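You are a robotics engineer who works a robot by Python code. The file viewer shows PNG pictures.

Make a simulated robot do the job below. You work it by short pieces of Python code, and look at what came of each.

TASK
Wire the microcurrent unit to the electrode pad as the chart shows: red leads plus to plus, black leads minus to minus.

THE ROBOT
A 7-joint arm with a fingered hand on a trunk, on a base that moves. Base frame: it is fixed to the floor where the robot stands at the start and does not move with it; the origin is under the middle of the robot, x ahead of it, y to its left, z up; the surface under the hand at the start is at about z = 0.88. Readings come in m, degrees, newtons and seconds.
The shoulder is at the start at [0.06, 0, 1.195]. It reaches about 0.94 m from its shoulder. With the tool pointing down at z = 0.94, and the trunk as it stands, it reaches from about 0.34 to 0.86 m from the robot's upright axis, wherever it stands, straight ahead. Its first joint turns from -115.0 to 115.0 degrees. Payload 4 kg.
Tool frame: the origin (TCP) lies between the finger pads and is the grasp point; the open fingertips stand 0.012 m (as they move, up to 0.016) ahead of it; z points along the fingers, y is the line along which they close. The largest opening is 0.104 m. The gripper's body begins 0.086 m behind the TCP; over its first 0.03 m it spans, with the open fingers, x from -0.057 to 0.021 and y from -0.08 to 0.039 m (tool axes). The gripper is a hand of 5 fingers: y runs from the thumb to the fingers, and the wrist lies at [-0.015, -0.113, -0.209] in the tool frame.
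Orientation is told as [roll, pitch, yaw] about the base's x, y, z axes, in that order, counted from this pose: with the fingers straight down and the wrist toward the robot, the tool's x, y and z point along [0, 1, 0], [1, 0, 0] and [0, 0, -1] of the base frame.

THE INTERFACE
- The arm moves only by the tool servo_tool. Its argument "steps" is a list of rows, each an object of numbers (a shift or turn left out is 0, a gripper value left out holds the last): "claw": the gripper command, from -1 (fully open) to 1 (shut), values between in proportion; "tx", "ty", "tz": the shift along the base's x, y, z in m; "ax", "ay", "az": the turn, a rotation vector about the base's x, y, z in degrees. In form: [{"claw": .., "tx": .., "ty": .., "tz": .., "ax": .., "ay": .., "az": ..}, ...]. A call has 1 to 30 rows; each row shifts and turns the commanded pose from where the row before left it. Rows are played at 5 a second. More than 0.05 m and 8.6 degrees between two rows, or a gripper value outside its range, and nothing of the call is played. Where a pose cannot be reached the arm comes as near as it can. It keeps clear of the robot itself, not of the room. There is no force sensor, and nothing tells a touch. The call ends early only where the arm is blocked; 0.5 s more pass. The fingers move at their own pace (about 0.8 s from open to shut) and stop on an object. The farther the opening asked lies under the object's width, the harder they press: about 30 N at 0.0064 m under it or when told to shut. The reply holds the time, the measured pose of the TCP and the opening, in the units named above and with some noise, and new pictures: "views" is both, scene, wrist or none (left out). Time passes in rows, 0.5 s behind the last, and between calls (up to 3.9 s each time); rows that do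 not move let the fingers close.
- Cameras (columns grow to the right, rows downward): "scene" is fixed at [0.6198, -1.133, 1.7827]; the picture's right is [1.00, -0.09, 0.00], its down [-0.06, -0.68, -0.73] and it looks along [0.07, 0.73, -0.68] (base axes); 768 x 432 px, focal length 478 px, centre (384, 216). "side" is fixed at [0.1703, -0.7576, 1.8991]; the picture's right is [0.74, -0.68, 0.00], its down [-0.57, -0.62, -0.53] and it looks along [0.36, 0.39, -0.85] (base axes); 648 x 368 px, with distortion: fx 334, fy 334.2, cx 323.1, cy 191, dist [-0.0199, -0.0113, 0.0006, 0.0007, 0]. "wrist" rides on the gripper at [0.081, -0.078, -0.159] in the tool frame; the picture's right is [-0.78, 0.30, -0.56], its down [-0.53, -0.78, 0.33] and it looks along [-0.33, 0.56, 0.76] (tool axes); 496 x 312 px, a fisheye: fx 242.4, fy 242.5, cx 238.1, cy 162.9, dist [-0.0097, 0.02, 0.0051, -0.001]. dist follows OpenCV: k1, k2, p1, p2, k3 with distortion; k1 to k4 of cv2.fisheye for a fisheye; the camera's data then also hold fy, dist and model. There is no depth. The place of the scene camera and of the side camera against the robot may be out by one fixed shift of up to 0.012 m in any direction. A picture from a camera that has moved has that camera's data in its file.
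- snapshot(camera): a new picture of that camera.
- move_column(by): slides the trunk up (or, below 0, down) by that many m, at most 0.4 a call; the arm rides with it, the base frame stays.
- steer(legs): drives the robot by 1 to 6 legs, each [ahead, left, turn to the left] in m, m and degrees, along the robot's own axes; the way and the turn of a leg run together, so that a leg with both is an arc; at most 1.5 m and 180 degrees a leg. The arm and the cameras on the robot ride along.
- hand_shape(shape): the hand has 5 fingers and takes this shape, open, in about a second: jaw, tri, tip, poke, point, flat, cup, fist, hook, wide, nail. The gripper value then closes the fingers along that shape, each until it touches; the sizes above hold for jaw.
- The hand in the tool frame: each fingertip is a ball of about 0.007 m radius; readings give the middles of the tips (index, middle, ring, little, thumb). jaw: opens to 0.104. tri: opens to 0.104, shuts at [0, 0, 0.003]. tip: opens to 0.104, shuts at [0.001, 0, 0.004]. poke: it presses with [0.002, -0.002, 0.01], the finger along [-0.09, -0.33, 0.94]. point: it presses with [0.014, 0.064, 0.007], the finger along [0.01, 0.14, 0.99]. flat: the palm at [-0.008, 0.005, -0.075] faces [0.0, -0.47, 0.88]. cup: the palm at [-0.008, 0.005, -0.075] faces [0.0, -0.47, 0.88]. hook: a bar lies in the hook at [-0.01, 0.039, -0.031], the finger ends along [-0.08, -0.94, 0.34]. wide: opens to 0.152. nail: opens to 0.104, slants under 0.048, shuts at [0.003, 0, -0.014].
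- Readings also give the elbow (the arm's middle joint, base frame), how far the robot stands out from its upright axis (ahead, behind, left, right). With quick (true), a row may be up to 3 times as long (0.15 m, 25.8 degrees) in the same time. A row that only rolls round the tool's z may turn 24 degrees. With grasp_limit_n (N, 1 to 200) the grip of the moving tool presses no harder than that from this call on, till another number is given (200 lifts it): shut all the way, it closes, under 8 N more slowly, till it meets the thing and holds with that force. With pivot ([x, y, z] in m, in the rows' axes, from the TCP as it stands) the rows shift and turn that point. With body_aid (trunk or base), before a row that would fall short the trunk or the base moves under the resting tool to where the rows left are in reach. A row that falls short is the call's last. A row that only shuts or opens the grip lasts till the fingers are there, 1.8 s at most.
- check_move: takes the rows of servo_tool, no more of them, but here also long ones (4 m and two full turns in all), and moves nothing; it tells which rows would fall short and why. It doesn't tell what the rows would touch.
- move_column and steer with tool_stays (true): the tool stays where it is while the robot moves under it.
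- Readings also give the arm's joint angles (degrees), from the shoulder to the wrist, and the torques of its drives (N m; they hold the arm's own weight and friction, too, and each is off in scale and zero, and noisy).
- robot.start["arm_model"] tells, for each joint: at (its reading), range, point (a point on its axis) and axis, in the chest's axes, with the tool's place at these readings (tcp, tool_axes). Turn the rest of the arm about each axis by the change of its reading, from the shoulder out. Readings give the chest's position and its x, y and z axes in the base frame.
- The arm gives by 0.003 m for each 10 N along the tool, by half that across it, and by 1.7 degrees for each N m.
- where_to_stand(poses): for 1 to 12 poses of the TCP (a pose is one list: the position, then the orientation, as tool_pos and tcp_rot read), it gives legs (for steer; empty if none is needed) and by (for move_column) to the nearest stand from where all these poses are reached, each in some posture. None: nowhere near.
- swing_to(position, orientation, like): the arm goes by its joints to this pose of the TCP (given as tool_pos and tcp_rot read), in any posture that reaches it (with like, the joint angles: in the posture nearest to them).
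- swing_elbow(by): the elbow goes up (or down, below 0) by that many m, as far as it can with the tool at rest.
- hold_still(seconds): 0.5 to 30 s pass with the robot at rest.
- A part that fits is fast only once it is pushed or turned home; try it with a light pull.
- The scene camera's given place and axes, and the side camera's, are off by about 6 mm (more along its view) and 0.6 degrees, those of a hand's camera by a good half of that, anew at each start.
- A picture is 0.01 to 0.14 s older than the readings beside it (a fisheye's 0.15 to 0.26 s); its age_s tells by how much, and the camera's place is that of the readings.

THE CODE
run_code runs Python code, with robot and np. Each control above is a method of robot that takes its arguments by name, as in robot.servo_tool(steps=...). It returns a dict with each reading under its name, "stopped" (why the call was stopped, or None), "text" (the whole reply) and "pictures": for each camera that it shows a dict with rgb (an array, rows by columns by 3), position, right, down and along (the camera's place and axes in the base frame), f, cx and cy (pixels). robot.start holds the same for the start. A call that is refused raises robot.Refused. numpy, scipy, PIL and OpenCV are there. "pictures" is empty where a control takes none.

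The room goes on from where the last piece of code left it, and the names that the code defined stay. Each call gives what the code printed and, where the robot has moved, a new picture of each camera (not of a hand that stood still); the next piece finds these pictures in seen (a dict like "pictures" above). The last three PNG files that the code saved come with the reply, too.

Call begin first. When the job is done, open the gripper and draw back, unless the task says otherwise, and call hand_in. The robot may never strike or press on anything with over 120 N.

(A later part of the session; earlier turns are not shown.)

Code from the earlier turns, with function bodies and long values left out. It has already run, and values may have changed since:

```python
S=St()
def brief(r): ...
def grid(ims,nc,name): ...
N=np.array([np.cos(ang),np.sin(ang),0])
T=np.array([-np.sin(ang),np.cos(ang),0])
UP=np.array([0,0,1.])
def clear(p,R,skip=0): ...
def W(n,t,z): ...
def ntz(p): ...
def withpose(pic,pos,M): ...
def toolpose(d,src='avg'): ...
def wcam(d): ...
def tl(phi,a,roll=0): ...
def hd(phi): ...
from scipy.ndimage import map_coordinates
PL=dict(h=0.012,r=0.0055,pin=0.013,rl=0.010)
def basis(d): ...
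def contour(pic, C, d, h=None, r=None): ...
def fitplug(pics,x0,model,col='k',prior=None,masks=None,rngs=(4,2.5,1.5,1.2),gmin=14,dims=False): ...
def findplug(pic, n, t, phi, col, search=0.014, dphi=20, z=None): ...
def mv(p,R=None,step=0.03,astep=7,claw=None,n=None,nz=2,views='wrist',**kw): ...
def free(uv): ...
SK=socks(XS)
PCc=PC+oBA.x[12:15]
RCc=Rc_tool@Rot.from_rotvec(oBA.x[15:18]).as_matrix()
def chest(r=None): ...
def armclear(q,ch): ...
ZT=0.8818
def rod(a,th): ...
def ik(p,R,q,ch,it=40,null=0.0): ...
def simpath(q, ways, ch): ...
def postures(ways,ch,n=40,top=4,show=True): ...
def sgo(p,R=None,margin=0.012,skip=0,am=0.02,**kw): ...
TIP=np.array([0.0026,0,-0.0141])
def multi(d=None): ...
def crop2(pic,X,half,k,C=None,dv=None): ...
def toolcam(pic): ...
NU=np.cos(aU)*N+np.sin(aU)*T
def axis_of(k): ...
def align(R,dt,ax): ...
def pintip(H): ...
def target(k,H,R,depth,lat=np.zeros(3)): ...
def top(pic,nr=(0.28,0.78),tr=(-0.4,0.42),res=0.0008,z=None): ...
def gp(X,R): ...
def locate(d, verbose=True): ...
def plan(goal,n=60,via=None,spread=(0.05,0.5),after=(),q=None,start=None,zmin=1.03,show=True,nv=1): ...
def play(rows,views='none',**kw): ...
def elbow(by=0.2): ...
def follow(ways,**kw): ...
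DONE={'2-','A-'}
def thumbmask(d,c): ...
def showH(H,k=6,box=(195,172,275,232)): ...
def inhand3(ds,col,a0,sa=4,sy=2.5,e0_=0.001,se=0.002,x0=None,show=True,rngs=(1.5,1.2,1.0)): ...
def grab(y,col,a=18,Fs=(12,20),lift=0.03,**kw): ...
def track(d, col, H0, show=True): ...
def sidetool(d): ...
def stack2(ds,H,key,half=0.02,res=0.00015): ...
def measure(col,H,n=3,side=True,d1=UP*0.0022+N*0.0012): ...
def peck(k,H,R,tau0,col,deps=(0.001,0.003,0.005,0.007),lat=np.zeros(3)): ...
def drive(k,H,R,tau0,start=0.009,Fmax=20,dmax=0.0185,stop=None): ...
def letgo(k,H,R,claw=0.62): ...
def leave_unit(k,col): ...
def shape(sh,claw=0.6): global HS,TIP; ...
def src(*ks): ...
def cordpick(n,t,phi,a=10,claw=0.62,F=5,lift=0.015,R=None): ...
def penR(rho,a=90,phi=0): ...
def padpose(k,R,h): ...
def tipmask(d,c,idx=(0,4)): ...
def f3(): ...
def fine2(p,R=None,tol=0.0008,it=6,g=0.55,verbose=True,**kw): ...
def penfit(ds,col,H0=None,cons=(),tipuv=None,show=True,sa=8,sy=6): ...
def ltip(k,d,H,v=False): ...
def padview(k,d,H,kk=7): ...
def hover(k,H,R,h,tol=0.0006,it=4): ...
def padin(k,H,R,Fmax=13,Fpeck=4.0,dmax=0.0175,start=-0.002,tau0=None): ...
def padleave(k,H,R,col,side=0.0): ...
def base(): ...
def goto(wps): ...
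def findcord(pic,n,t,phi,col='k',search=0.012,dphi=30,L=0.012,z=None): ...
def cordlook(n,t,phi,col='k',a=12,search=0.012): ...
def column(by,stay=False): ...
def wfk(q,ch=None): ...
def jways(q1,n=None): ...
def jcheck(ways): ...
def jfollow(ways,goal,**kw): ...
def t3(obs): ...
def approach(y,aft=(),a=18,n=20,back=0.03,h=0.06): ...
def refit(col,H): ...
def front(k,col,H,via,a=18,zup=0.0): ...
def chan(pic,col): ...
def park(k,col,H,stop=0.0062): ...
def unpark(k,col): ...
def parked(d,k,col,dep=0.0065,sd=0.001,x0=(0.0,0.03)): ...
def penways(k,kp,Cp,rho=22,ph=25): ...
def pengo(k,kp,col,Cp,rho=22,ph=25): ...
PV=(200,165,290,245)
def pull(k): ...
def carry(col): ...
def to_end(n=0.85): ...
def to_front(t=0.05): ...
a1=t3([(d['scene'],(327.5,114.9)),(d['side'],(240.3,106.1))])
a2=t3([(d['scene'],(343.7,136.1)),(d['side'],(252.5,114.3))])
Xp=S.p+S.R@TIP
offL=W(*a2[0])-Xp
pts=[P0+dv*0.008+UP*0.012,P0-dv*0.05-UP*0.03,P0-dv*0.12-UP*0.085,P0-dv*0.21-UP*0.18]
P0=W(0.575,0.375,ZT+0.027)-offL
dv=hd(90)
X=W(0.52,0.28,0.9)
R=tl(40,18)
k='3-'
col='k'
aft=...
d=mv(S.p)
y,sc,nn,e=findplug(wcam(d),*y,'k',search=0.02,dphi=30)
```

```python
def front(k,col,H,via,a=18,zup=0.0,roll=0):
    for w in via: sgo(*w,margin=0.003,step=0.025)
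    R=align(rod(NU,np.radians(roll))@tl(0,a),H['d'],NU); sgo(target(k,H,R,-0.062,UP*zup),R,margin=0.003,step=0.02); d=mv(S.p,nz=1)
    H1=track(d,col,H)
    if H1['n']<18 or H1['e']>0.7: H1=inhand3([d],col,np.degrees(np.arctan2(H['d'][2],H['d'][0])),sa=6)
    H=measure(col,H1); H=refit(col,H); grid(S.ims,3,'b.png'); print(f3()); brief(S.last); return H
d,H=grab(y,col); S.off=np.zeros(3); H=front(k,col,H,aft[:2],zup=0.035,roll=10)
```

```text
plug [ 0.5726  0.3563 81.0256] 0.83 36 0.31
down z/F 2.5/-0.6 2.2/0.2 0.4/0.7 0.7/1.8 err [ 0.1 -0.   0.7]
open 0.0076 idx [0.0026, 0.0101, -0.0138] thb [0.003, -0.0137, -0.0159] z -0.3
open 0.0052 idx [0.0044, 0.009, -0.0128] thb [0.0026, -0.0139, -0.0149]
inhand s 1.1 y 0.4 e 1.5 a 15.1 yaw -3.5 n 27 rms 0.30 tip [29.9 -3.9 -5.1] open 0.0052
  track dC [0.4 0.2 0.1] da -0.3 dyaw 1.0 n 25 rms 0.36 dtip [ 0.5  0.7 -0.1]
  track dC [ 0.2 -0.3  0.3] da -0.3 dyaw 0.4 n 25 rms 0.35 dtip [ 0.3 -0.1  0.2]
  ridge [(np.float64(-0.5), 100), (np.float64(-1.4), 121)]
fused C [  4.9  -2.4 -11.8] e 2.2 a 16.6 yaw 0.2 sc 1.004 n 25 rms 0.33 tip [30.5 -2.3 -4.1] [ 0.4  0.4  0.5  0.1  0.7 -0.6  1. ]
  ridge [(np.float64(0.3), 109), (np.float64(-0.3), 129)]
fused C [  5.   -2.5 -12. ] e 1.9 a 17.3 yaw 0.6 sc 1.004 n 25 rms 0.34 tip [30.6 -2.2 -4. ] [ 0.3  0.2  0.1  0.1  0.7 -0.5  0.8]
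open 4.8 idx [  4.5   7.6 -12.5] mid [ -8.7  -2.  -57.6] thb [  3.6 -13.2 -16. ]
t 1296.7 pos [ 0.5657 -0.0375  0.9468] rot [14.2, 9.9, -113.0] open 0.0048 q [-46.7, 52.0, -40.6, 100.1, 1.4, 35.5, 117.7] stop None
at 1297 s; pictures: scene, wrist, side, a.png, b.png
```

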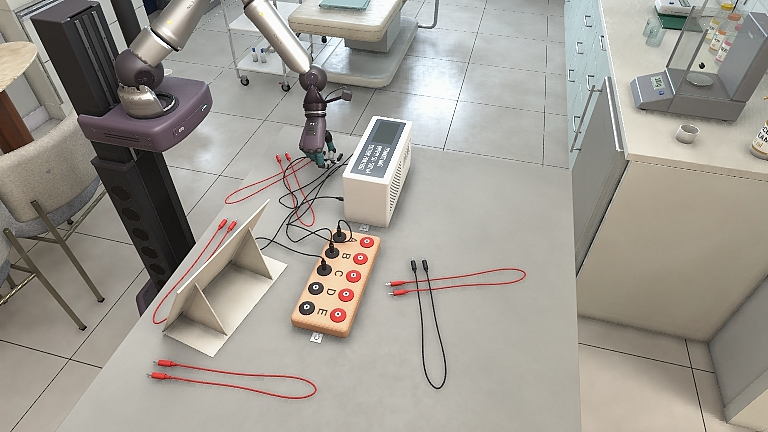

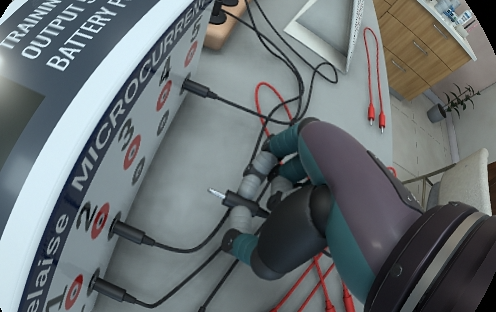

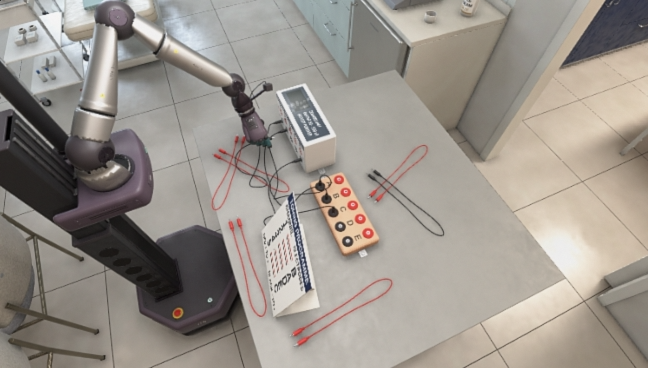

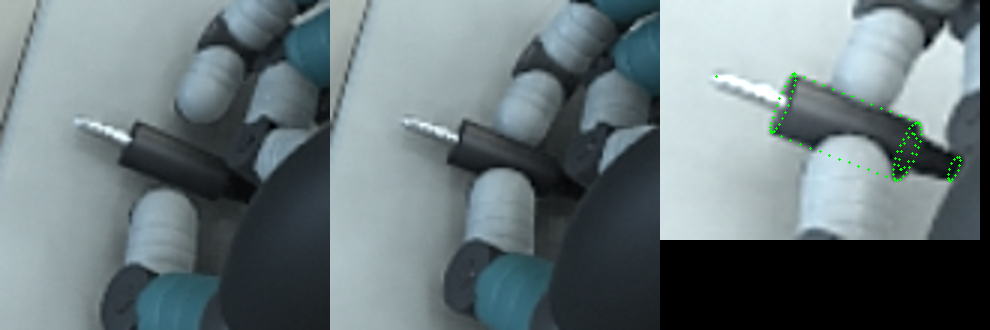

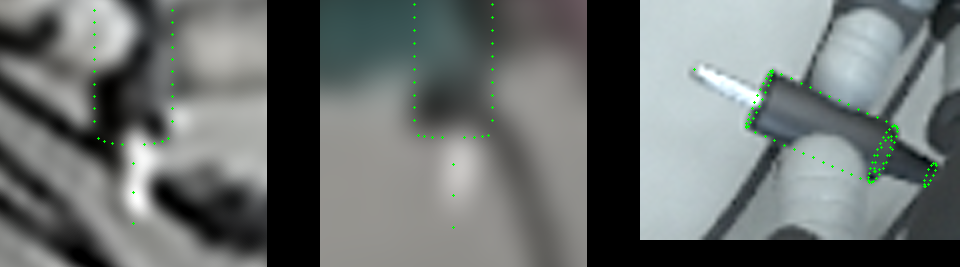

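```python
def insert(k,col,H,claw=0.66):
    if not park(k,col,H): print('NOT IN'); return False
    H,R,tau0=S.HR; dep=(S.p-S.off+R@pintip(H)-SK[k])@NU
    d=drive(k,H,R,tau0,start=dep+0.002,Fmax=15,dmax=0.0175)
    if S.z<0.0125: print('SHORT'); return False
    letgo(k,H,R,claw); g=leave_unit(k,'v' if col=='k' else col); DONE.add(k); return True
insert(k,col,H)
```

```text
clear {'table': 0.035, 'unit': 0.008, 'pad': 0.147, 'chart': 0.279, 'chartback': 0.315}
  track dC [-0.1  0.1 -0.1] da 0.2 dyaw -0.2 n 27 rms 0.34 dtip [-0.1  0.  -0. ]
aim [-3.  -0.6 -0.8]
[ 0.8  0.4 -0.4]/-0.7 [ 2.9 -0.2 -0.5]/0.3 [ 3.5 -0.2 -0.5]/1.1 [6.2 1.  0.2]/1.0 [7.2 0.4 0.3]/1.7 open 4.2 idx [  3.7   8.4 -12.7] mid [ -8.7  -2.  -57.6] thb [  3.9 -12.5 -14.7]
drive 8.4/2.8 9.7/5.7 10.7/8.8 12.1/10.8 15.8/7.5 16.1/10.0 16.8/12.8 17.9/14.4(lat 4) open 0.0053
seat 3- [-1.6  0.   0.8] 33 0.25
at 1319 s; pictures: scene, wrist, side, b.png, a.png
```

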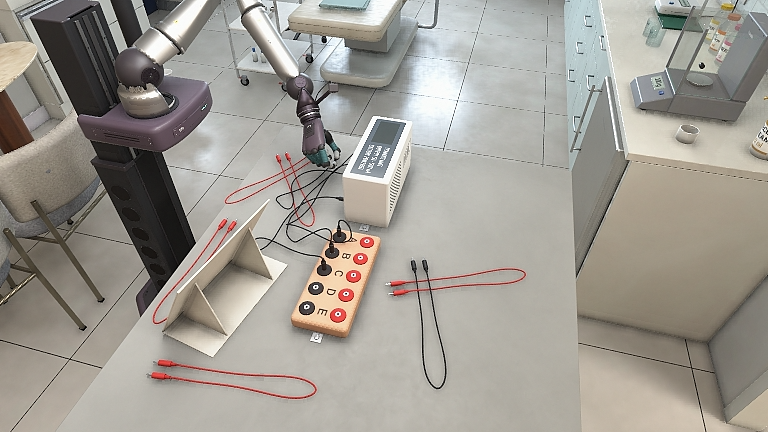

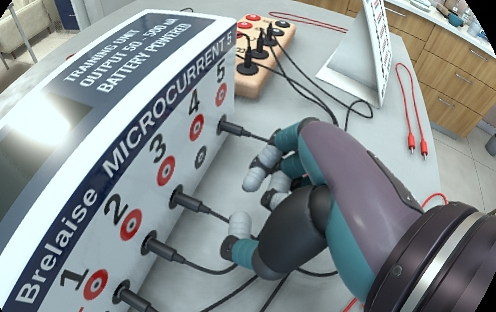

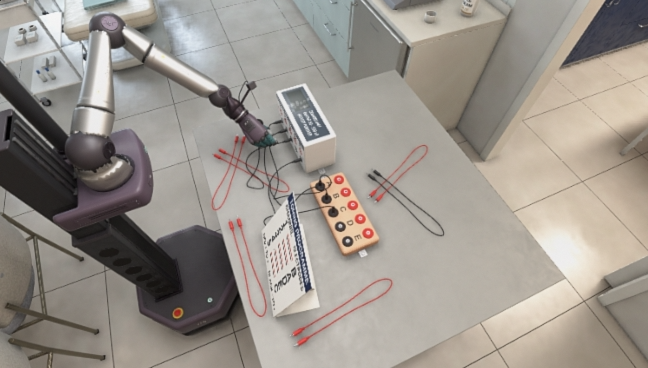

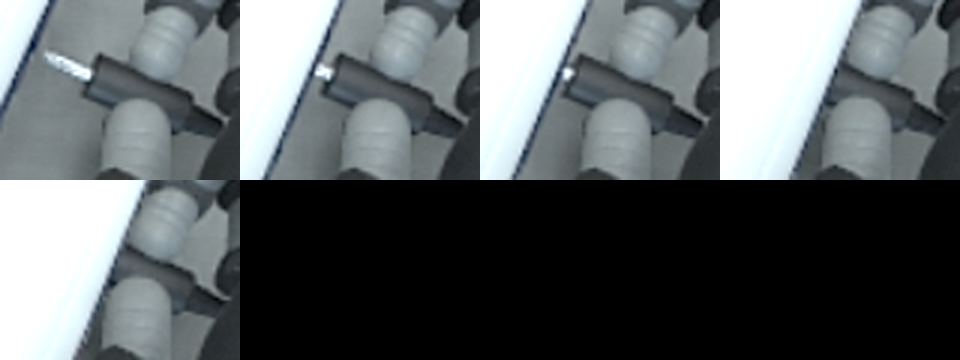

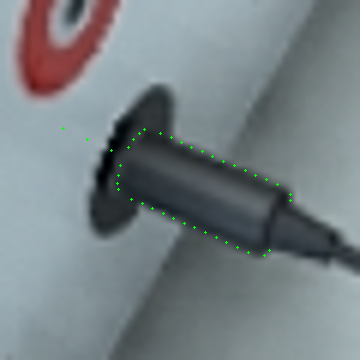

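```python
def seat(d,k,col,show=True):
    ax=axis_of(k); p,R=locate(d,False); c=withpose(d['wrist'],p+R@PCc,R@RCc); u,v=basis(ax); best=None
    for s0 in (0,-0.003,-0.006):
        m=lambda x:(SK[k]+ax*(x[0]-PL['h'])+u*x[1]+v*x[2],ax)
        x,n,e,_=fitplug([c],[s0,0,0],m,col,prior=lambda x:np.array([x[0]/0.02,x[1]/0.0005,x[2]/0.0005]),masks=[free],rngs=(2.5,1.5,1.2),gmin=9)
        if n>5 and (best is None or e-0.02*n<best[0]): best=(e-0.02*n,x,n,e)
    if best is None: print('seat',k,'unseen'); return 0.0
    if show: print('seat',k,(best[1]*1e3).round(1),best[2],round(best[3],2))
    return best[1][0]
for kk in ('2-','3-','5-'): seat(S.d,kk,'v')
k='5+'; y=np.array([0.533,0.265,85.0]); sgo(S.p+UP*0.04-N*0.02,margin=0.003)
aft=[gp(W(0.51,0.22,0.99),tl(60,18)),gp(W(0.52,0.10,1.01),tl(10,18)),gp(SK[k]-N*0.062,tl(0,18)),gp(SK[k]-N*0.015,tl(0,18))]
approach(y,aft,back=0.05,h=0.07); d=mv(S.p); top(wcam(d),(0.42,0.66),(0.12,0.38),0.0005).save('a.png')
y,sc,nn,e=findplug(wcam(d),*y,'k',search=0.02,dphi=30); print(y,sc,nn,e)
```

```text
seat 2- [-1.  -0.   0.4] 35 0.17
seat 3- [-0.7  0.1  0.5] 33 0.26
seat 5- [-0.8 -0.2  0.2] 34 0.26
{'table': 0.003, 'unit': 0.046, 'pad': 0.256, 'chart': 0.324, 'chartback': 0.357}
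  48 [-33.  58. -39.  90. -14.  31. 120.] margin 30 clear 0.095 err 0.0000 elbow 0.19 L 1.8
  47 [-25.  53. -26.  90. -34.  35. 134.] margin 28 clear 0.095 err 0.0001 elbow 0.21 L 1.9
  47 [-35.  60. -43.  90.  -7.  31. 115.] margin 30 clear 0.095 err 0.0000 elbow 0.18 L 1.8
t 1322.8 pos [0.5693 0.0294 0.9451] rot [17.8, 0.0, -24.4] open 0.0178 q [-49.1, 54.0, -50.1, 118.3, -50.6, -40.0, 96.8] stop None
[ 0.5234  0.269  87.8901] 0.9 36 0.24
at 1324 s; pictures: scene, wrist, side, a.png
```

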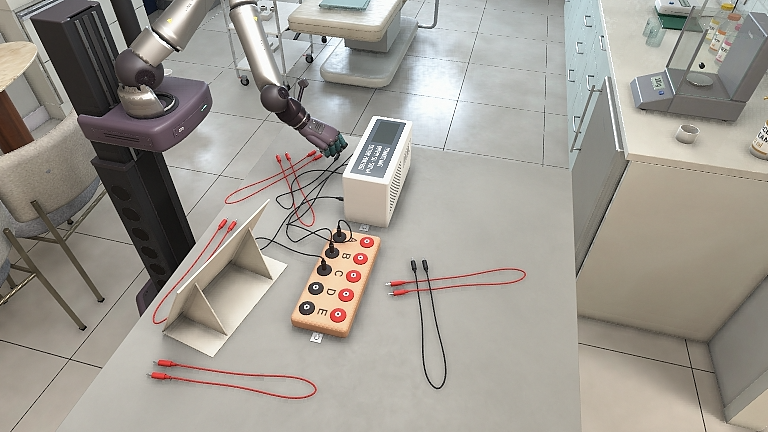

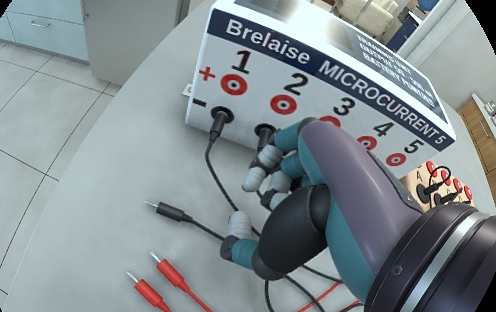

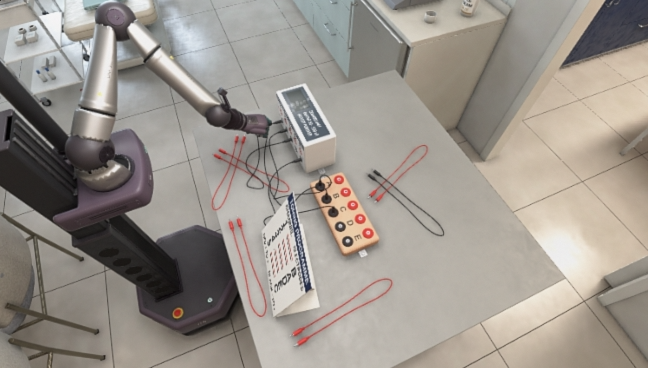

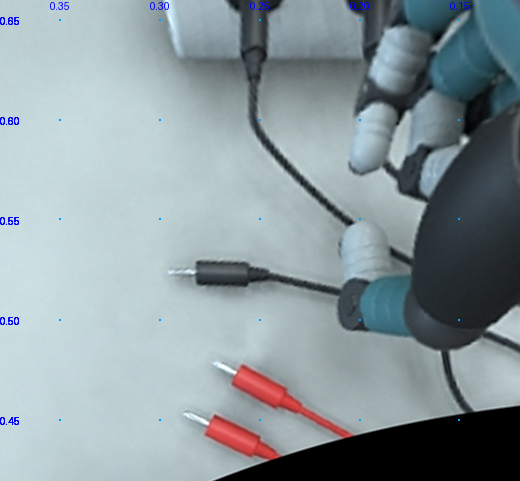

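```python
d,H=grab(y,col); S.off=np.zeros(3); H=front(k,col,H,aft[:2])
```

```text
plug [ 0.524   0.2698 88.0864] 0.87 36 0.27
down z/F 0.7/-0.2 0.3/0.1 0.5/0.4 0.1/1.0 0.1/2.0 err [ 0.1 -0.1  0.1]
open 0.0073 idx [0.0035, 0.0099, -0.0138] thb [0.0031, -0.013, -0.0153] z 0.3
open 0.0044 idx [0.0033, 0.0082, -0.0141] thb [0.0017, -0.0125, -0.0152]
inhand s 0.7 y 0.3 e 2.5 a 20.6 yaw 0.4 n 27 rms 0.37 tip [27.5 -1.9 -2.6] open 0.0044
  track dC [0.3 0.1 0.1] da -0.3 dyaw 0.1 n 25 rms 0.34 dtip [ 0.3  0.2 -0. ]
  track dC [-0. -0. -0.] da -0.2 dyaw 0.1 n 26 rms 0.33 dtip [ 0.   0.  -0.1]
  ridge [(np.float64(0.7), 47), (np.float64(0.7), 144)]
fused C [  3.1  -2.4 -12.6] e 1.7 a 20.5 yaw 1.1 sc 1.002 n 26 rms 0.31 tip [28.2 -1.9 -3.3] [-0.6  0.1  0.1  0.3  0.6  0.1 -0.1]
  ridge [(np.float64(-0.0), 77), (np.float64(0.1), 145)]
fused C [  3.1  -2.4 -12.7] e 1.6 a 20.6 yaw 1.2 sc 1.003 n 26 rms 0.31 tip [28.2 -1.8 -3.3] [-0.6  0.1  0.   0.3  0.6  0.1 -0.1]
open 4.4 idx [  3.3   8.2 -14.1] mid [ -8.8  -2.  -59.5] thb [  2.8 -11.6 -14.7]
t 1344.4 pos [ 0.5325 -0.1398  0.9584] rot [20.5, -0.4, -108.9] open 0.0044 q [-43.8, 53.8, -46.4, 108.0, -15.1, 20.7, 125.6] stop None
at 1344 s; pictures: scene, wrist, side, a.png, b.png
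```

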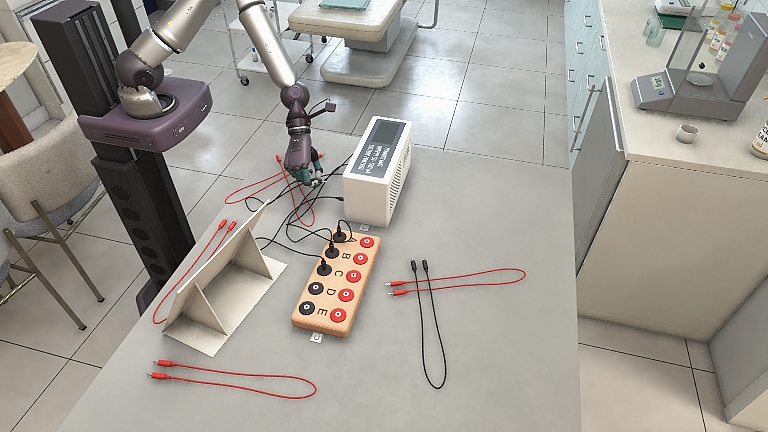

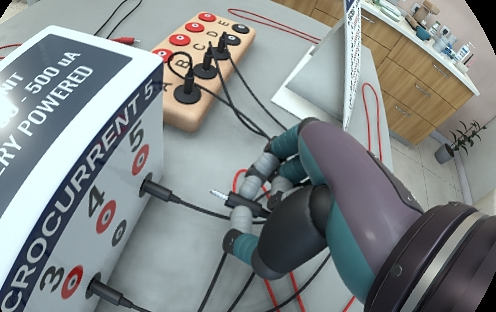

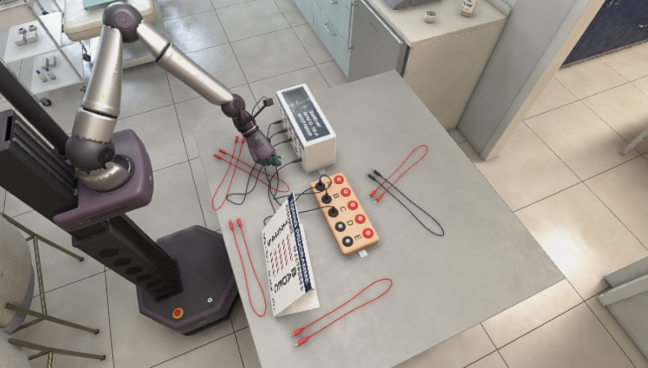

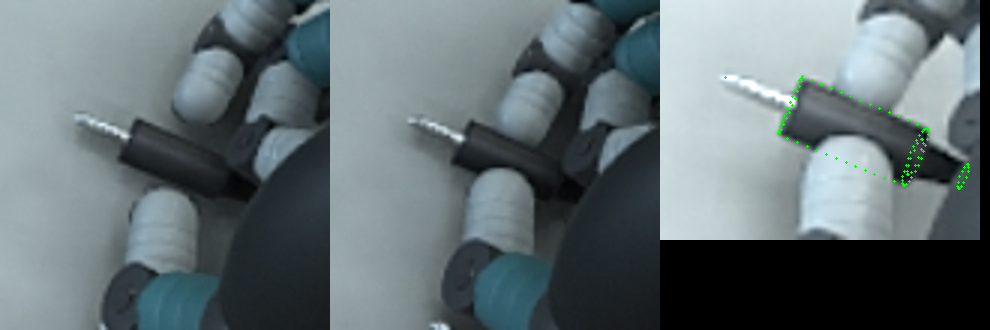

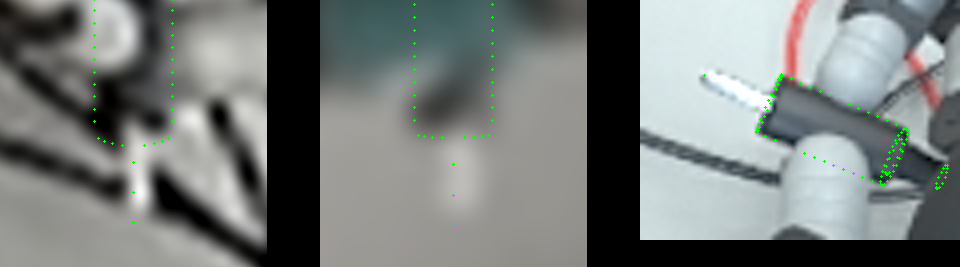

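```python
if park(k,col,H):
    Cp,dp=unpark(k,col); kp='D-'
    for ph in (25,0):
        aft=penways(k,kp,Cp,22,ph); print(ph,[min(clear(*w).values()) for w in aft]); o=postures(aft,chest(),n=14,top=3)
    elbow(0.1)
```

```text
clear {'table': 0.085, 'unit': 0.007, 'pad': 0.077, 'chart': 0.187, 'chartback': 0.22}
  track dC [-0. -0.  0.] da -0.1 dyaw 0.2 n 26 rms 0.30 dtip [ 0.   0.1 -0.1]
aim [-4.6  0.7 -0.7]
[ 0.6  0.3 -0.5]/-0.2 [ 2.7  0.2 -0.4]/0.3 [ 4.7  0.2 -0.1]/-0.6 [ 5.2  0.2 -0.2]/2.6 [ 5.8 -0.3  0.4]/2.4 [ 7.6  0.1 -0.6]/4.5 open 4.5 idx [  3.3   8.2 -14.1] mid [ -8.8  -2.  -59.5] thb [  2.8 -11.6 -14.7]
seat 5+ [-8.   0.1  0.2] 33 0.21
depth 6.4 lean -0.3 -0.5 deg [-0.2 -0.1] 34 0.21
25 [0.013, 0.024, 0.046, 0.053, 0.007]
  38 [  3.  66.  13. 107.  39. -78.  94.] [  6.  72. -42.  63.  25.  27.  33.] margin 32 clear 0.023 err 0.0001 elbow 0.14
  38 [-21.  66. -13. 107.  50. -63. 110.] [ 17.  66. -18.  63. -20.  26.  60.] margin 32 clear 0.023 err 0.0000 elbow 0.14
  37 [-34.  71. -29. 107.  55. -52. 120.] [ 24.  64.  -5.  63. -40.  29.  72.] margin 32 clear 0.023 err 0.0001 elbow 0.11
0 [0.013, 0.024, 0.05, 0.054, 0.007]
  41 [-30.  69. -24. 107.  54. -56. 117.] [  7.  76. -40.  51.   4.  46.  73.] margin 33 clear 0.062 err 0.0000 elbow 0.12
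  41 [  4.  66.  13. 107.  39. -79.  94.] [ 26.  70.   7.  51. 129. -54. -85.] margin 32 clear 0.055 err 0.0001 elbow 0.14
  26 [ 27.  78.  40. 107.  22. -92.  72.] [ 36.  73.  31.  51. 104. -63. -79.] margin 18 clear 0.046 err 0.0001 elbow 0.08
elbow [0.3201, 0.1973, 1.422] [-45.7, 48.7, -48.4, 115.0, -60.8, 10.0, 171.6] None
at 1360 s; pictures: scene, wrist, side, b.png, a.png
```

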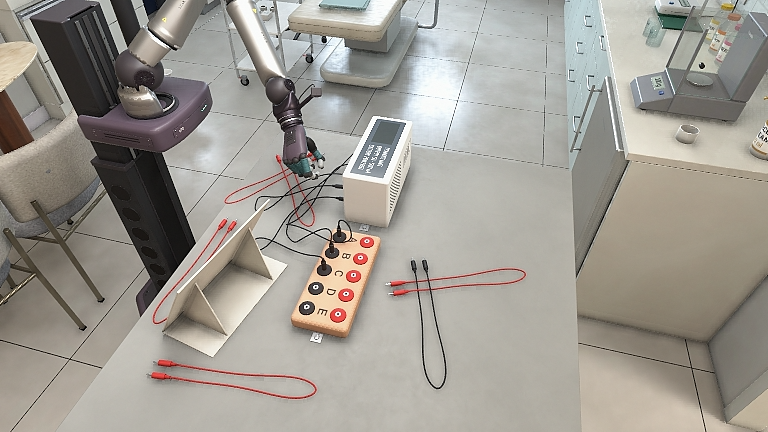

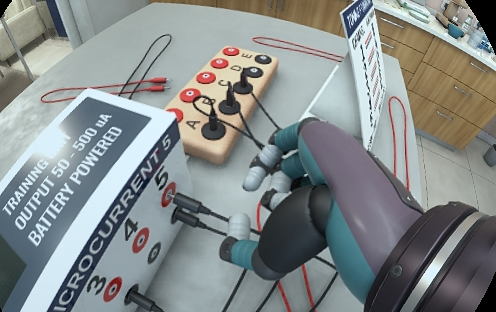

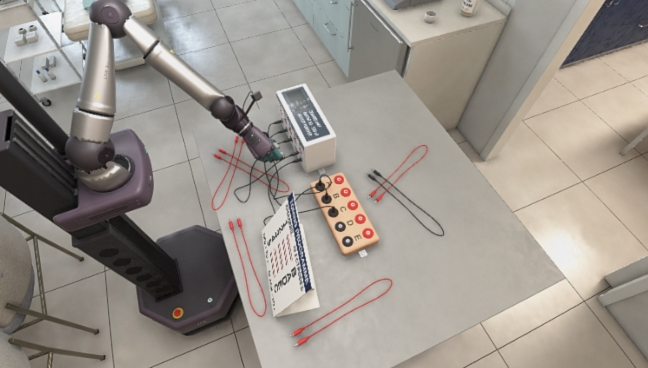

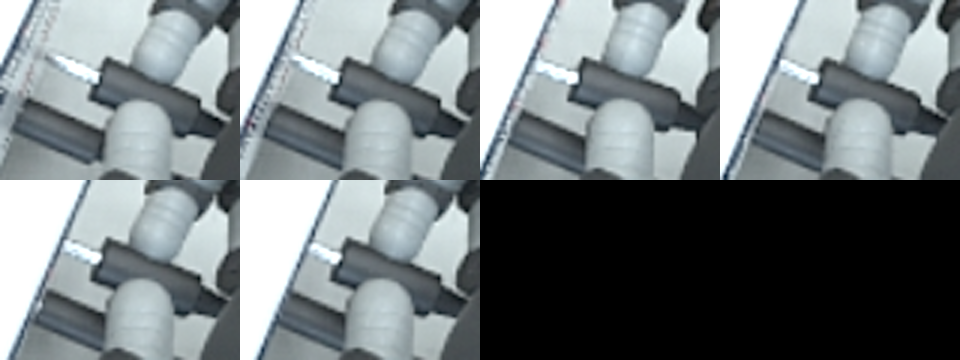

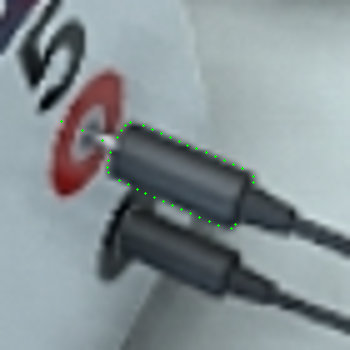

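```python
def goposture(goal,qs,after=(),do=True):
    best=None
    for q in qs:
        q,e=ik(goal[0],goal[1],np.array(q,float),chest(),it=40)
        if e>1e-3: continue
        ways=jways(q); c=min(min(clear(*w).values()) for w in ways); zlow=min((w[0]+w[1]@TIP)[2] for w in ways)
        q1,mg,cl,we=simpath(np.array(S.last['joint angles']),[(S.p,S.R)]+ways,chest()); q2,mg2,cl2,we2=simpath(q1,[goal]+list(after),chest()) if len(after) else (q1,30,1,0)
        sc=min(mg,15)+min(mg2,30)+200*min(c,0.04)+200*min(cl,cl2,0.06)+0.2*min(abs(q1[5]),50)-(100 if max(we,we2)>0.003 or c<0.015 or min(cl,cl2)<0.02 else 0)
        print('  %.0f'%sc,q.round(),'->',q1.round(),'c %.3f zlow %.2f mg %.0f %.0f cl %.3f %.3f err %.3f %.3f'%(c,zlow,mg,mg2,cl,cl2,we,we2))
        if best is None or sc>best[0]: best=(sc,ways)
    if do and best and best[0]>0: jfollow(best[1],goal); return True
    return False
aft=penways(k,kp,Cp,22,5); R=aft[0][1]; pre=gp(Cp-N*0.03+R[:,0]*0.06,R)
QP=[[-21,66,-13,107,50,-63,110],[3,66,13,107,39,-78,94],[-34,71,-29,107,55,-52,120]]
goposture(pre,QP,aft,do=False)
```

```text
-83 [-20.  56. -16. 117.  46. -62. 112.] -> [-62.  91. -64. 117.  33. -24. 172.] c 0.014 zlow 0.95 mg 0 0 cl 0.121 0.048 err 0.000 0.000
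  -82 [  6.  55.  13. 117.  39. -77.  94.] -> [-62.  91. -64. 117.  33. -25. 171.] c 0.012 zlow 0.93 mg 0 1 cl 0.121 0.048 err 0.000 0.000
  19 [-35.  61. -32. 117.  48. -52. 123.] -> [-62.  91. -64. 117.  33. -24. 172.] c 0.021 zlow 0.96 mg 0 0 cl 0.121 0.048 err 0.000 0.000
at 1360 s; pictures: none, as the robot has not moved
```

```python
elbow(-0.04)
ways=plan(pre,n=30,spread=(0.02,0.3),zmin=1.03); follow(ways,claw=0.55); elbow(0.15); brief(S.last)
print(simpath(np.array(S.last['joint angles']),[(S.p,S.R)]+aft,chest()))
```

```text
elbow [0.3285, 0.2371, 1.3875] [-52.3, 56.0, -58.0, 115.0, 6.6, 5.2, 109.5] None
  48 [-32.  60. -29. 117.  48. -55. 121.] margin 30 clear 0.121 err 0.0001 elbow 0.17 L 1.5
  48 [-31.  60. -28. 117.  48. -55. 120.] margin 29 clear 0.121 err 0.0000 elbow 0.18 L 1.6
  48 [-28.  58. -24. 117.  47. -57. 117.] margin 31 clear 0.121 err 0.0000 elbow 0.18 L 1.6
t 1365.9 pos [ 0.5739 -0.1733  1.0216] rot [89.8, 22.1, -109.2] open 0.0234 q [-31.0, 59.2, -27.4, 117.4, 47.9, -54.9, 119.2] stop None
elbow [0.3661, 0.0386, 1.3965] [-11.3, 54.2, -6.0, 117.4, 44.1, -67.3, 105.5] None
t 1367.2 pos [ 0.574  -0.1738  1.0212] rot [89.8, 22.2, -109.4] open 0.0234 q [-11.3, 54.2, -6.0, 117.4, 44.1, -67.3, 105.5] stop None
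(array([  0.8114,  80.7345, -57.8243,  54.1648,  30.629 ,  44.4311,  55.5721]), 32.65375526112669, 0.056, np.float64(0.0001328335816838641))
at 1367 s; pictures: scene, wrist, side
```

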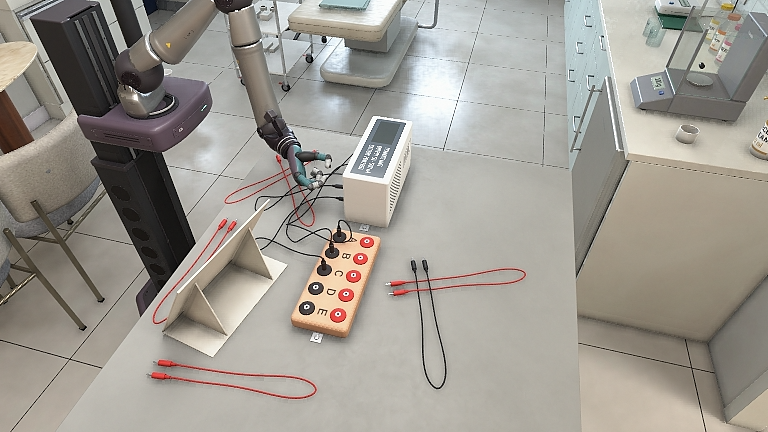

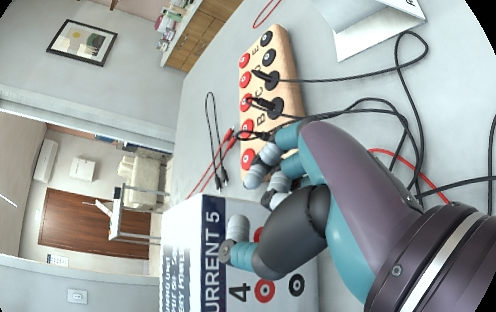

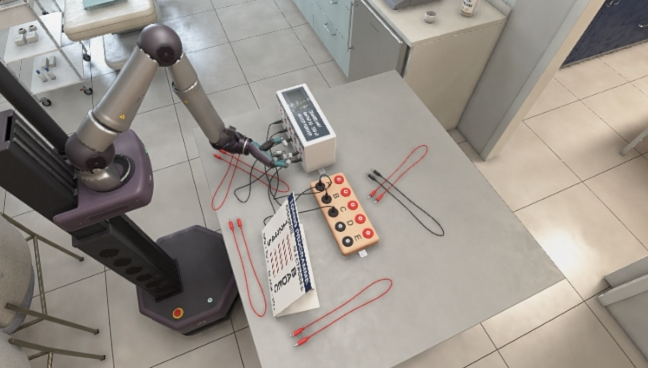

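```python
def pengo2(k,col,Cp,aft):
    R=aft[0][1]; dep=PL['pin']+PL['h']-(SK[k]-Cp)@NU; S.dep0=dep; S.off=np.zeros(3); S.aft=aft
    G=gp(Cp-NU*0.001,R)[0]+R[:,1]*0.002-R[:,0]*0.001
    sgo(G+R[:,0]*0.03,R,margin=0.003); d=fine2(G+R[:,0]*0.012,R,it=2,step=0.012); d=fine2(G,R,it=3,step=0.006); Ct,dt=parked(d,k,col,dep); ims=S.ims
    for i in range(2):
        if abs(Ct[0]-0.003)>0.0009 and S.fit[1]<0.55:
            G=toolpose(d)[0]+R@np.array([Ct[0]-0.003,(Ct[1]+0.002)*0.5,0]); d=fine2(G,R,it=3,step=0.004); Ct,dt=parked(d,k,col,dep); ims+=S.ims
    grid(ims,3,'a.png'); S.Ct=Ct; return abs(Ct[0]-0.003)<0.0012 and S.fit[1]<0.55 and S.fit[0]>20
aft=penways(k,kp,Cp,22,15); print(simpath(np.array(S.last['joint angles']),[(S.p,S.R)]+aft,chest())); print(pengo2(k,col,Cp,aft))
```

```text
(array([  5.4734,  73.0721, -41.96  ,  59.2021,  13.8474,  33.468 ,  52.0897]), 32.1158527177479, 0.039, np.float64(4.587732498939799e-05))
  err [ 1.8  2.  -3.7] [ 1.8  2.1 -2.6]
  err [-0.7 -1.3  0.7] [-0.6 -1.5  0.2] [ 0.1 -0.4 -0.8]
parked depth 6.7 lean 9.2 -4.3 23 0.41 tool C [  0.5  -4.5 -12.5] d [0.131 0.119 0.984]
  err [-0.7  0.7 -2.8] [-0.3 -1.2  0.2] [-0.3 -1.2  0.1]
parked depth 6.7 lean -2.8 6.2 11 0.63 tool C [  7.5  -1.1 -12.9] d [-0.115 -0.003  0.993]
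False
at 1376 s; pictures: scene, wrist, side, a.png
```

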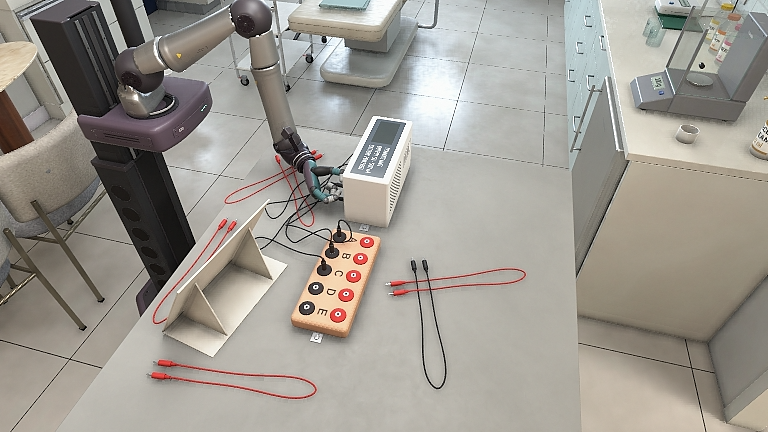

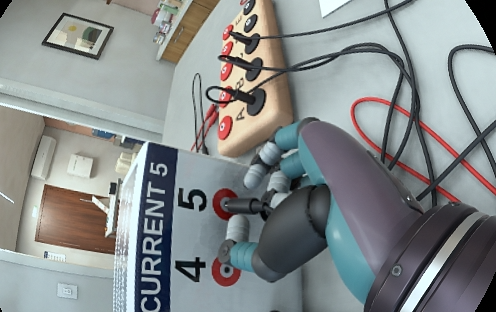

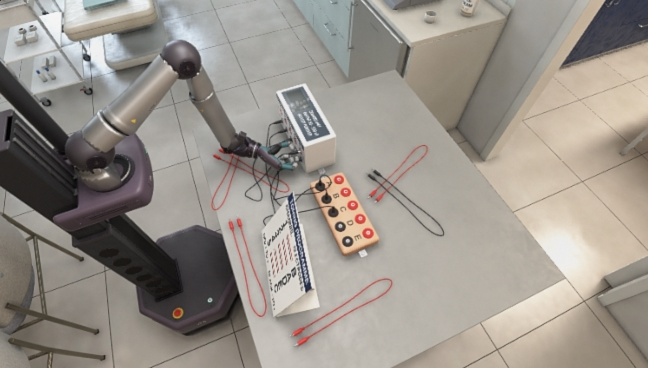

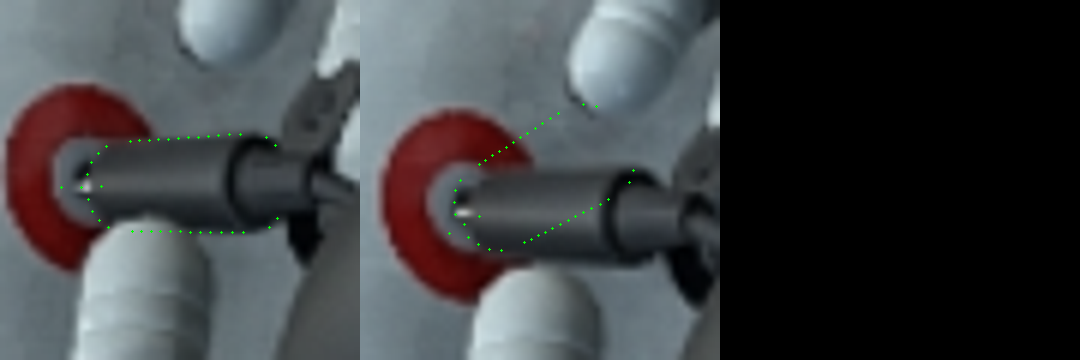

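```python
def parked(d,k,col,dep=0.0065,sd=0.0012,x0=(0.06,0.0)):
    col='v' if col=='k' else col
    p,R=locate(d,False); c=withpose(d['wrist'],p+R@PCc,R@RCc); ax=axis_of(k); u,v=(N,T) if k[0].isalpha() else (T,UP)
    def m(x):
        dv=ax-u*x[1]-v*x[2]; dv/=np.linalg.norm(dv); return SK[k]+dv*(x[0]-PL['pin']-PL['h'])+u*x[3]+v*x[4],dv
    mk=thumbmask(d,toolcam(d['wrist'])); img=chan(c,col); cand=[]
    for l1 in np.arange(-0.2,0.3,0.03):
        for l2 in np.arange(-0.26,0.2,0.03):
            f,U,uv,nr,X,kind=contour(c,*m([dep,l1,l2,0,0])); g=map_coordinates(img,(uv+nr).T[::-1],order=1)-map_coordinates(img,(uv-nr).T[::-1],order=1)
            cand.append((np.sum(np.clip(g,-10,35)*mk(uv)),l1,l2))
    cand.sort(reverse=True); best=None; pr=lambda x:np.array([(x[0]-dep)/sd,(x[1]-x0[0])/0.15,(x[2]-x0[1])/0.15,x[3]/0.0005,x[4]/0.0005])
    for _,l1,l2 in cand[:4]:
        x,n,e,_=fitplug([c],[dep,l1,l2,0,0],m,col,prior=pr,masks=[mk],rngs=(2,1.5,1.2),gmin=7); sc=n*e**2/0.09+np.sum(pr(x)**2)-3*n
        if n>8 and (best is None or sc<best[0]): best=(sc,x,n,e)
    _,x,n,e=best; C,dv=m(x); print('parked depth %.1f lean %.1f %.1f'%(x[0]*1e3,np.degrees(x[1]),np.degrees(x[2])),(x[3:]*1e3).round(1),n,round(e,2),'tool C',(R.T@(C-p)*1e3).round(1),'d',(R.T@dv).round(3)); S.ims=[crop2(c,C,30,6,C,dv)]; S.Cw,S.dw=C,dv; S.fit=(n,e)
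    return R.T@(C-p),R.T@dv
d=multi(); Ct,dt=parked(d,k,col,S.dep0); grid(S.ims+[crop2(d['scene'],S.Cw,18,10,S.Cw,S.dw),crop2(d['side'],S.Cw,18,10,S.Cw,S.dw)],3,'a.png')
```

```text
parked depth 6.2 lean 11.5 -3.8 [ 1.  -0.1] 26 0.53 tool C [  2.9  -3.5 -13.1] d [0.135 0.16  0.978]
at 1376 s; pictures: a.png
```

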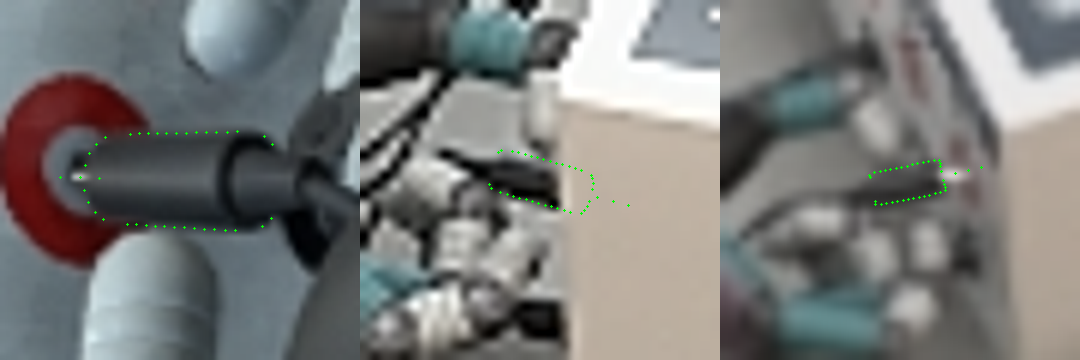

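```python
pull(k); H=carry(col)
```

```text
open 5.5 idx [  3.8   9.  -11.9] mid [ -9.2  -2.9 -55.7] thb [  3.4 -13.6 -14.8]
open 2.8 idx [  4.    9.1 -12.5] mid [ -8.7  -2.6 -58. ] thb [  3.2 -13.5 -14.4] [-1.9 -3.3 -1.6]
open 2.6 idx [  3.7   7.5 -12.1] mid [ -8.7  -2.6 -58. ] thb [  3.2 -13.5 -14.4] [ 0.2  1.5 -2.2] [-16.1   1.   -0.8]
Traceback (most recent call last):
  File "code176", line 1, in <module>
    pull(k); H=carry(col)
               ~~~~~^^^^^
  File "code157", line 13, in carry
    for w in S.aft[2:4]: sgo(*w,margin=0.003,step=0.02,astep=6)
                         ~~~^^^^^^^^^^^^^^^^^^^^^^^^^^^^^^^^^^^
  File "code28", line 9, in sgo
    if min(c.values())<margin: raise RuntimeError('too near %s'%c)
                               ^^^^^^^^^^^^^^^^^^^^^^^^^^^^^^^^^^^
RuntimeError: too near {'table': 0.118, 'unit': 0.073, 'pad': 0.089, 'chart': -0.013, 'chartback': 0.035}
at 1384 s; pictures: scene, wrist, side, a.png
```

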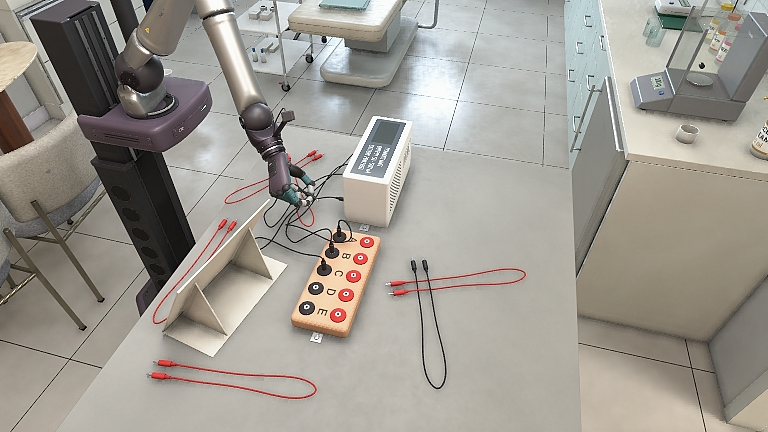

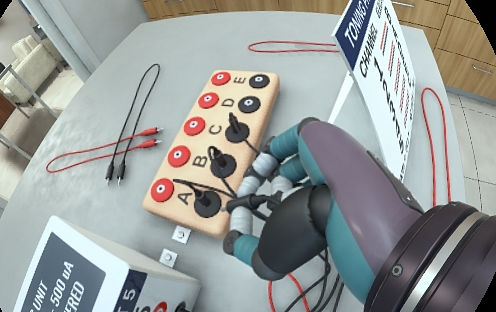

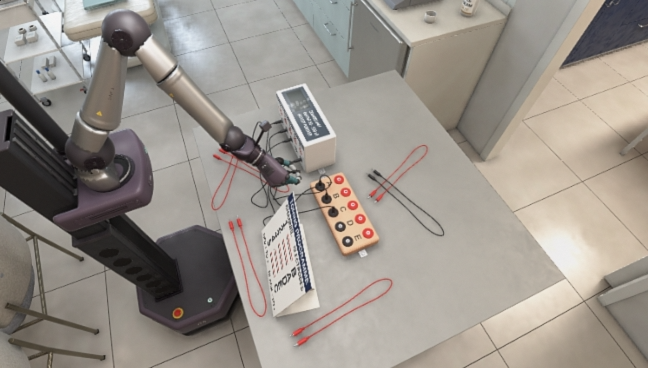

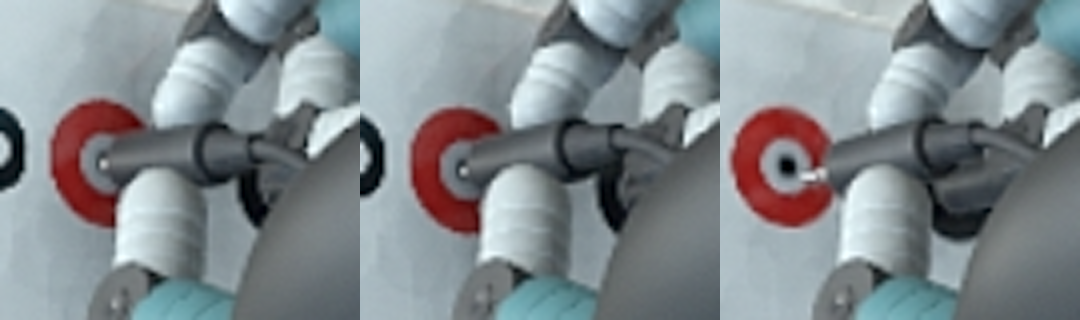

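```python
Rp=S.aft[3][1]
for w in (gp(W(0.635,-0.13,1.04),Rp),gp(W(0.645,-0.257,1.01),Rp)): sgo(*w,margin=0.02,step=0.02,astep=6)
d=mv(S.p); print(f3()); H=penfit([d],col); k=kp; R=align(S.R,H['d'],-UP); print(clear(target(k,H,R,0.014),R)); S.off=np.zeros(3); i0=showH(H,6,PV)
sgo(target(k,H,R,-0.035),R,margin=0.003); d=hover(k,H,R,0.014,it=2); brief(S.last); print(armclear(S.last['joint angles'],chest()))
grid([i0,padview(k,d,H,8)],2,'a.png'); print(f3())
```

```text
open 2.6 idx [  3.7   7.5 -12.1] mid [ -8.7  -2.6 -58. ] thb [  3.2 -13.5 -14.4]
pen C [  3.8  -2.7 -12.8] a 85.8 yaw -1.2 sc 0.992 n 24 rms 0.16 tip [ 5.8 -3.2 13.9] [-0.3 -0.4 -0.5 -0.2 -0.4  0.1]
{'table': 0.047, 'unit': 0.126, 'pad': 0.006, 'chart': 0.047, 'chartback': 0.077}
hover err [-3.2 -2.4 -1.8] [-0.9 -0.3  1. ]
t 1392.5 pos [ 0.5249 -0.461   0.9493] rot [-4.2, -1.3, -94.2] open 0.0026 q [2.1, 74.4, -50.8, 57.4, 20.7, 39.7, 47.3] stop None
{'table': 0.228, 'unit': 0.138, 'pad': 0.188, 'chart': 0.063, 'chartback': 0.144}
open 2.6 idx [  3.7   7.5 -12.1] mid [ -8.7  -2.6 -58. ] thb [  3.2 -13.5 -14.4]
at 1393 s; pictures: scene, wrist, side, a.png
```

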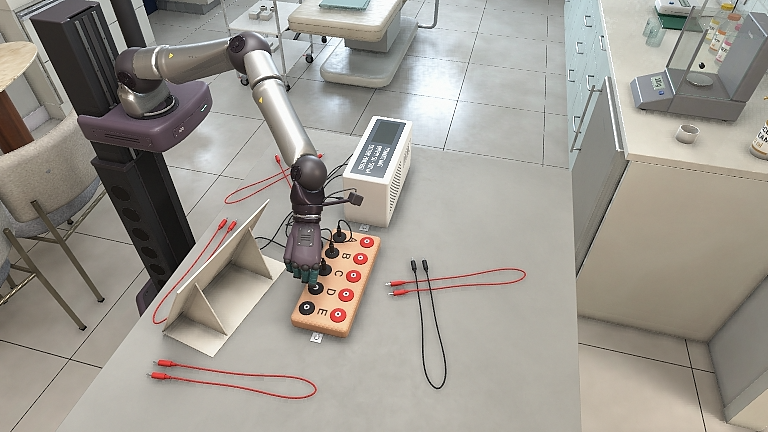

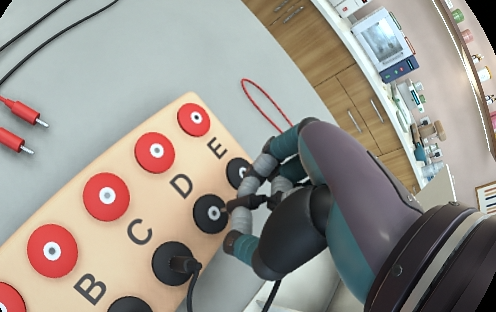

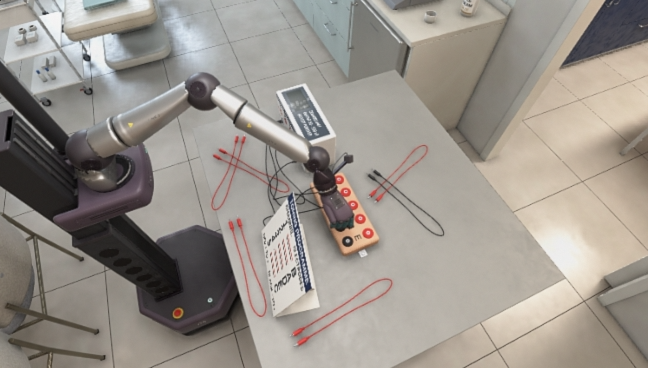

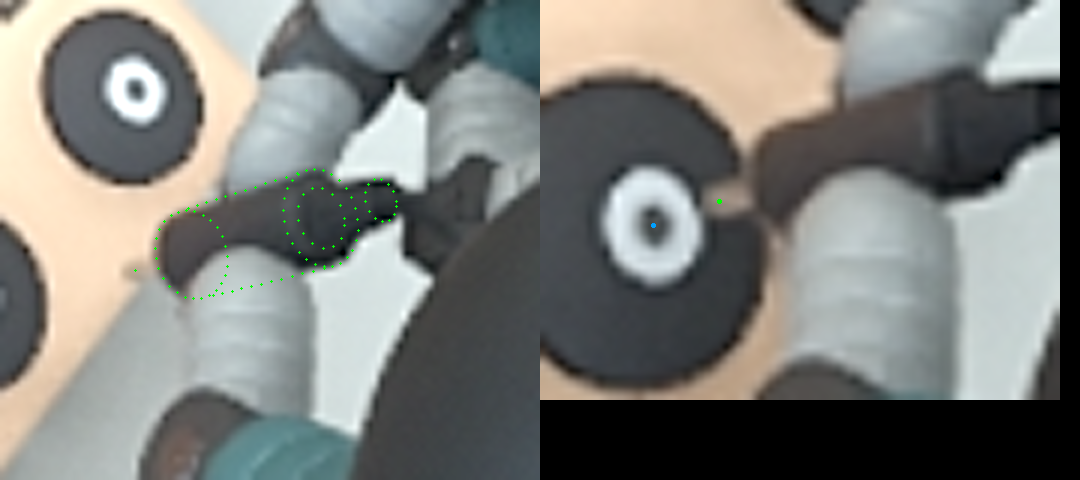

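```python
d=hover(k,H,R,0.005,it=5); d=padin(k,H,R,Fmax=12.5)
```

```text
hover err [-0.1 -0.6 -0.8]
dep -2 z -1.4 lat [ 0.3 -0.1] F [ 0.4 -0.4 -0.9] open 0.0026
dep 0 z -1.1 lat [0.1 0.4] F [0.1 0.  0.4] open 0.0026
dep 2 z 1.6 lat [-0.4 -0.2] F [ 1.1  0.1 -0.3] open 0.0026
dep 4 z 2.3 lat [-0.1 -0.3] F [-0.   1.   1.7] open 0.0026
dep 6 z 3.3 lat [-0.1 -0.3] F [-0.4  1.2  3.5] open 0.0024
dep 8 z 5.4 lat [ 0.1 -0.3] F [-0.7  1.   2.9] open 0.0024
dep 10 z 7.3 lat [ 0.3 -0.3] F [-0.6  1.2  5.1] open 0.0023
dep 12 z 8.4 lat [ 0.7 -0.2] F [-0.9  1.1  6.6] open 0.0023
dep 14 z 8.9 lat [ 0.9 -0.1] F [-0.6 -0.1  8.1] open 0.0028
dep 16 z 11.0 lat [0.6 0.1] F [ 0.9 -1.7  7. ] open 0.0028
dep 18 z 13.4 lat [0.7 0.1] F [ 0.  -0.7  7.7] open 0.0028
dep 20 z 14.3 lat [0.7 0.2] F [ 1.5  0.  11.7] open 0.0032
dep 22 z 14.5 lat [0.6 0.2] F [ 0.   0.4 13.8] open 0.0032
at 1401 s; pictures: scene, wrist, side, a.png
```

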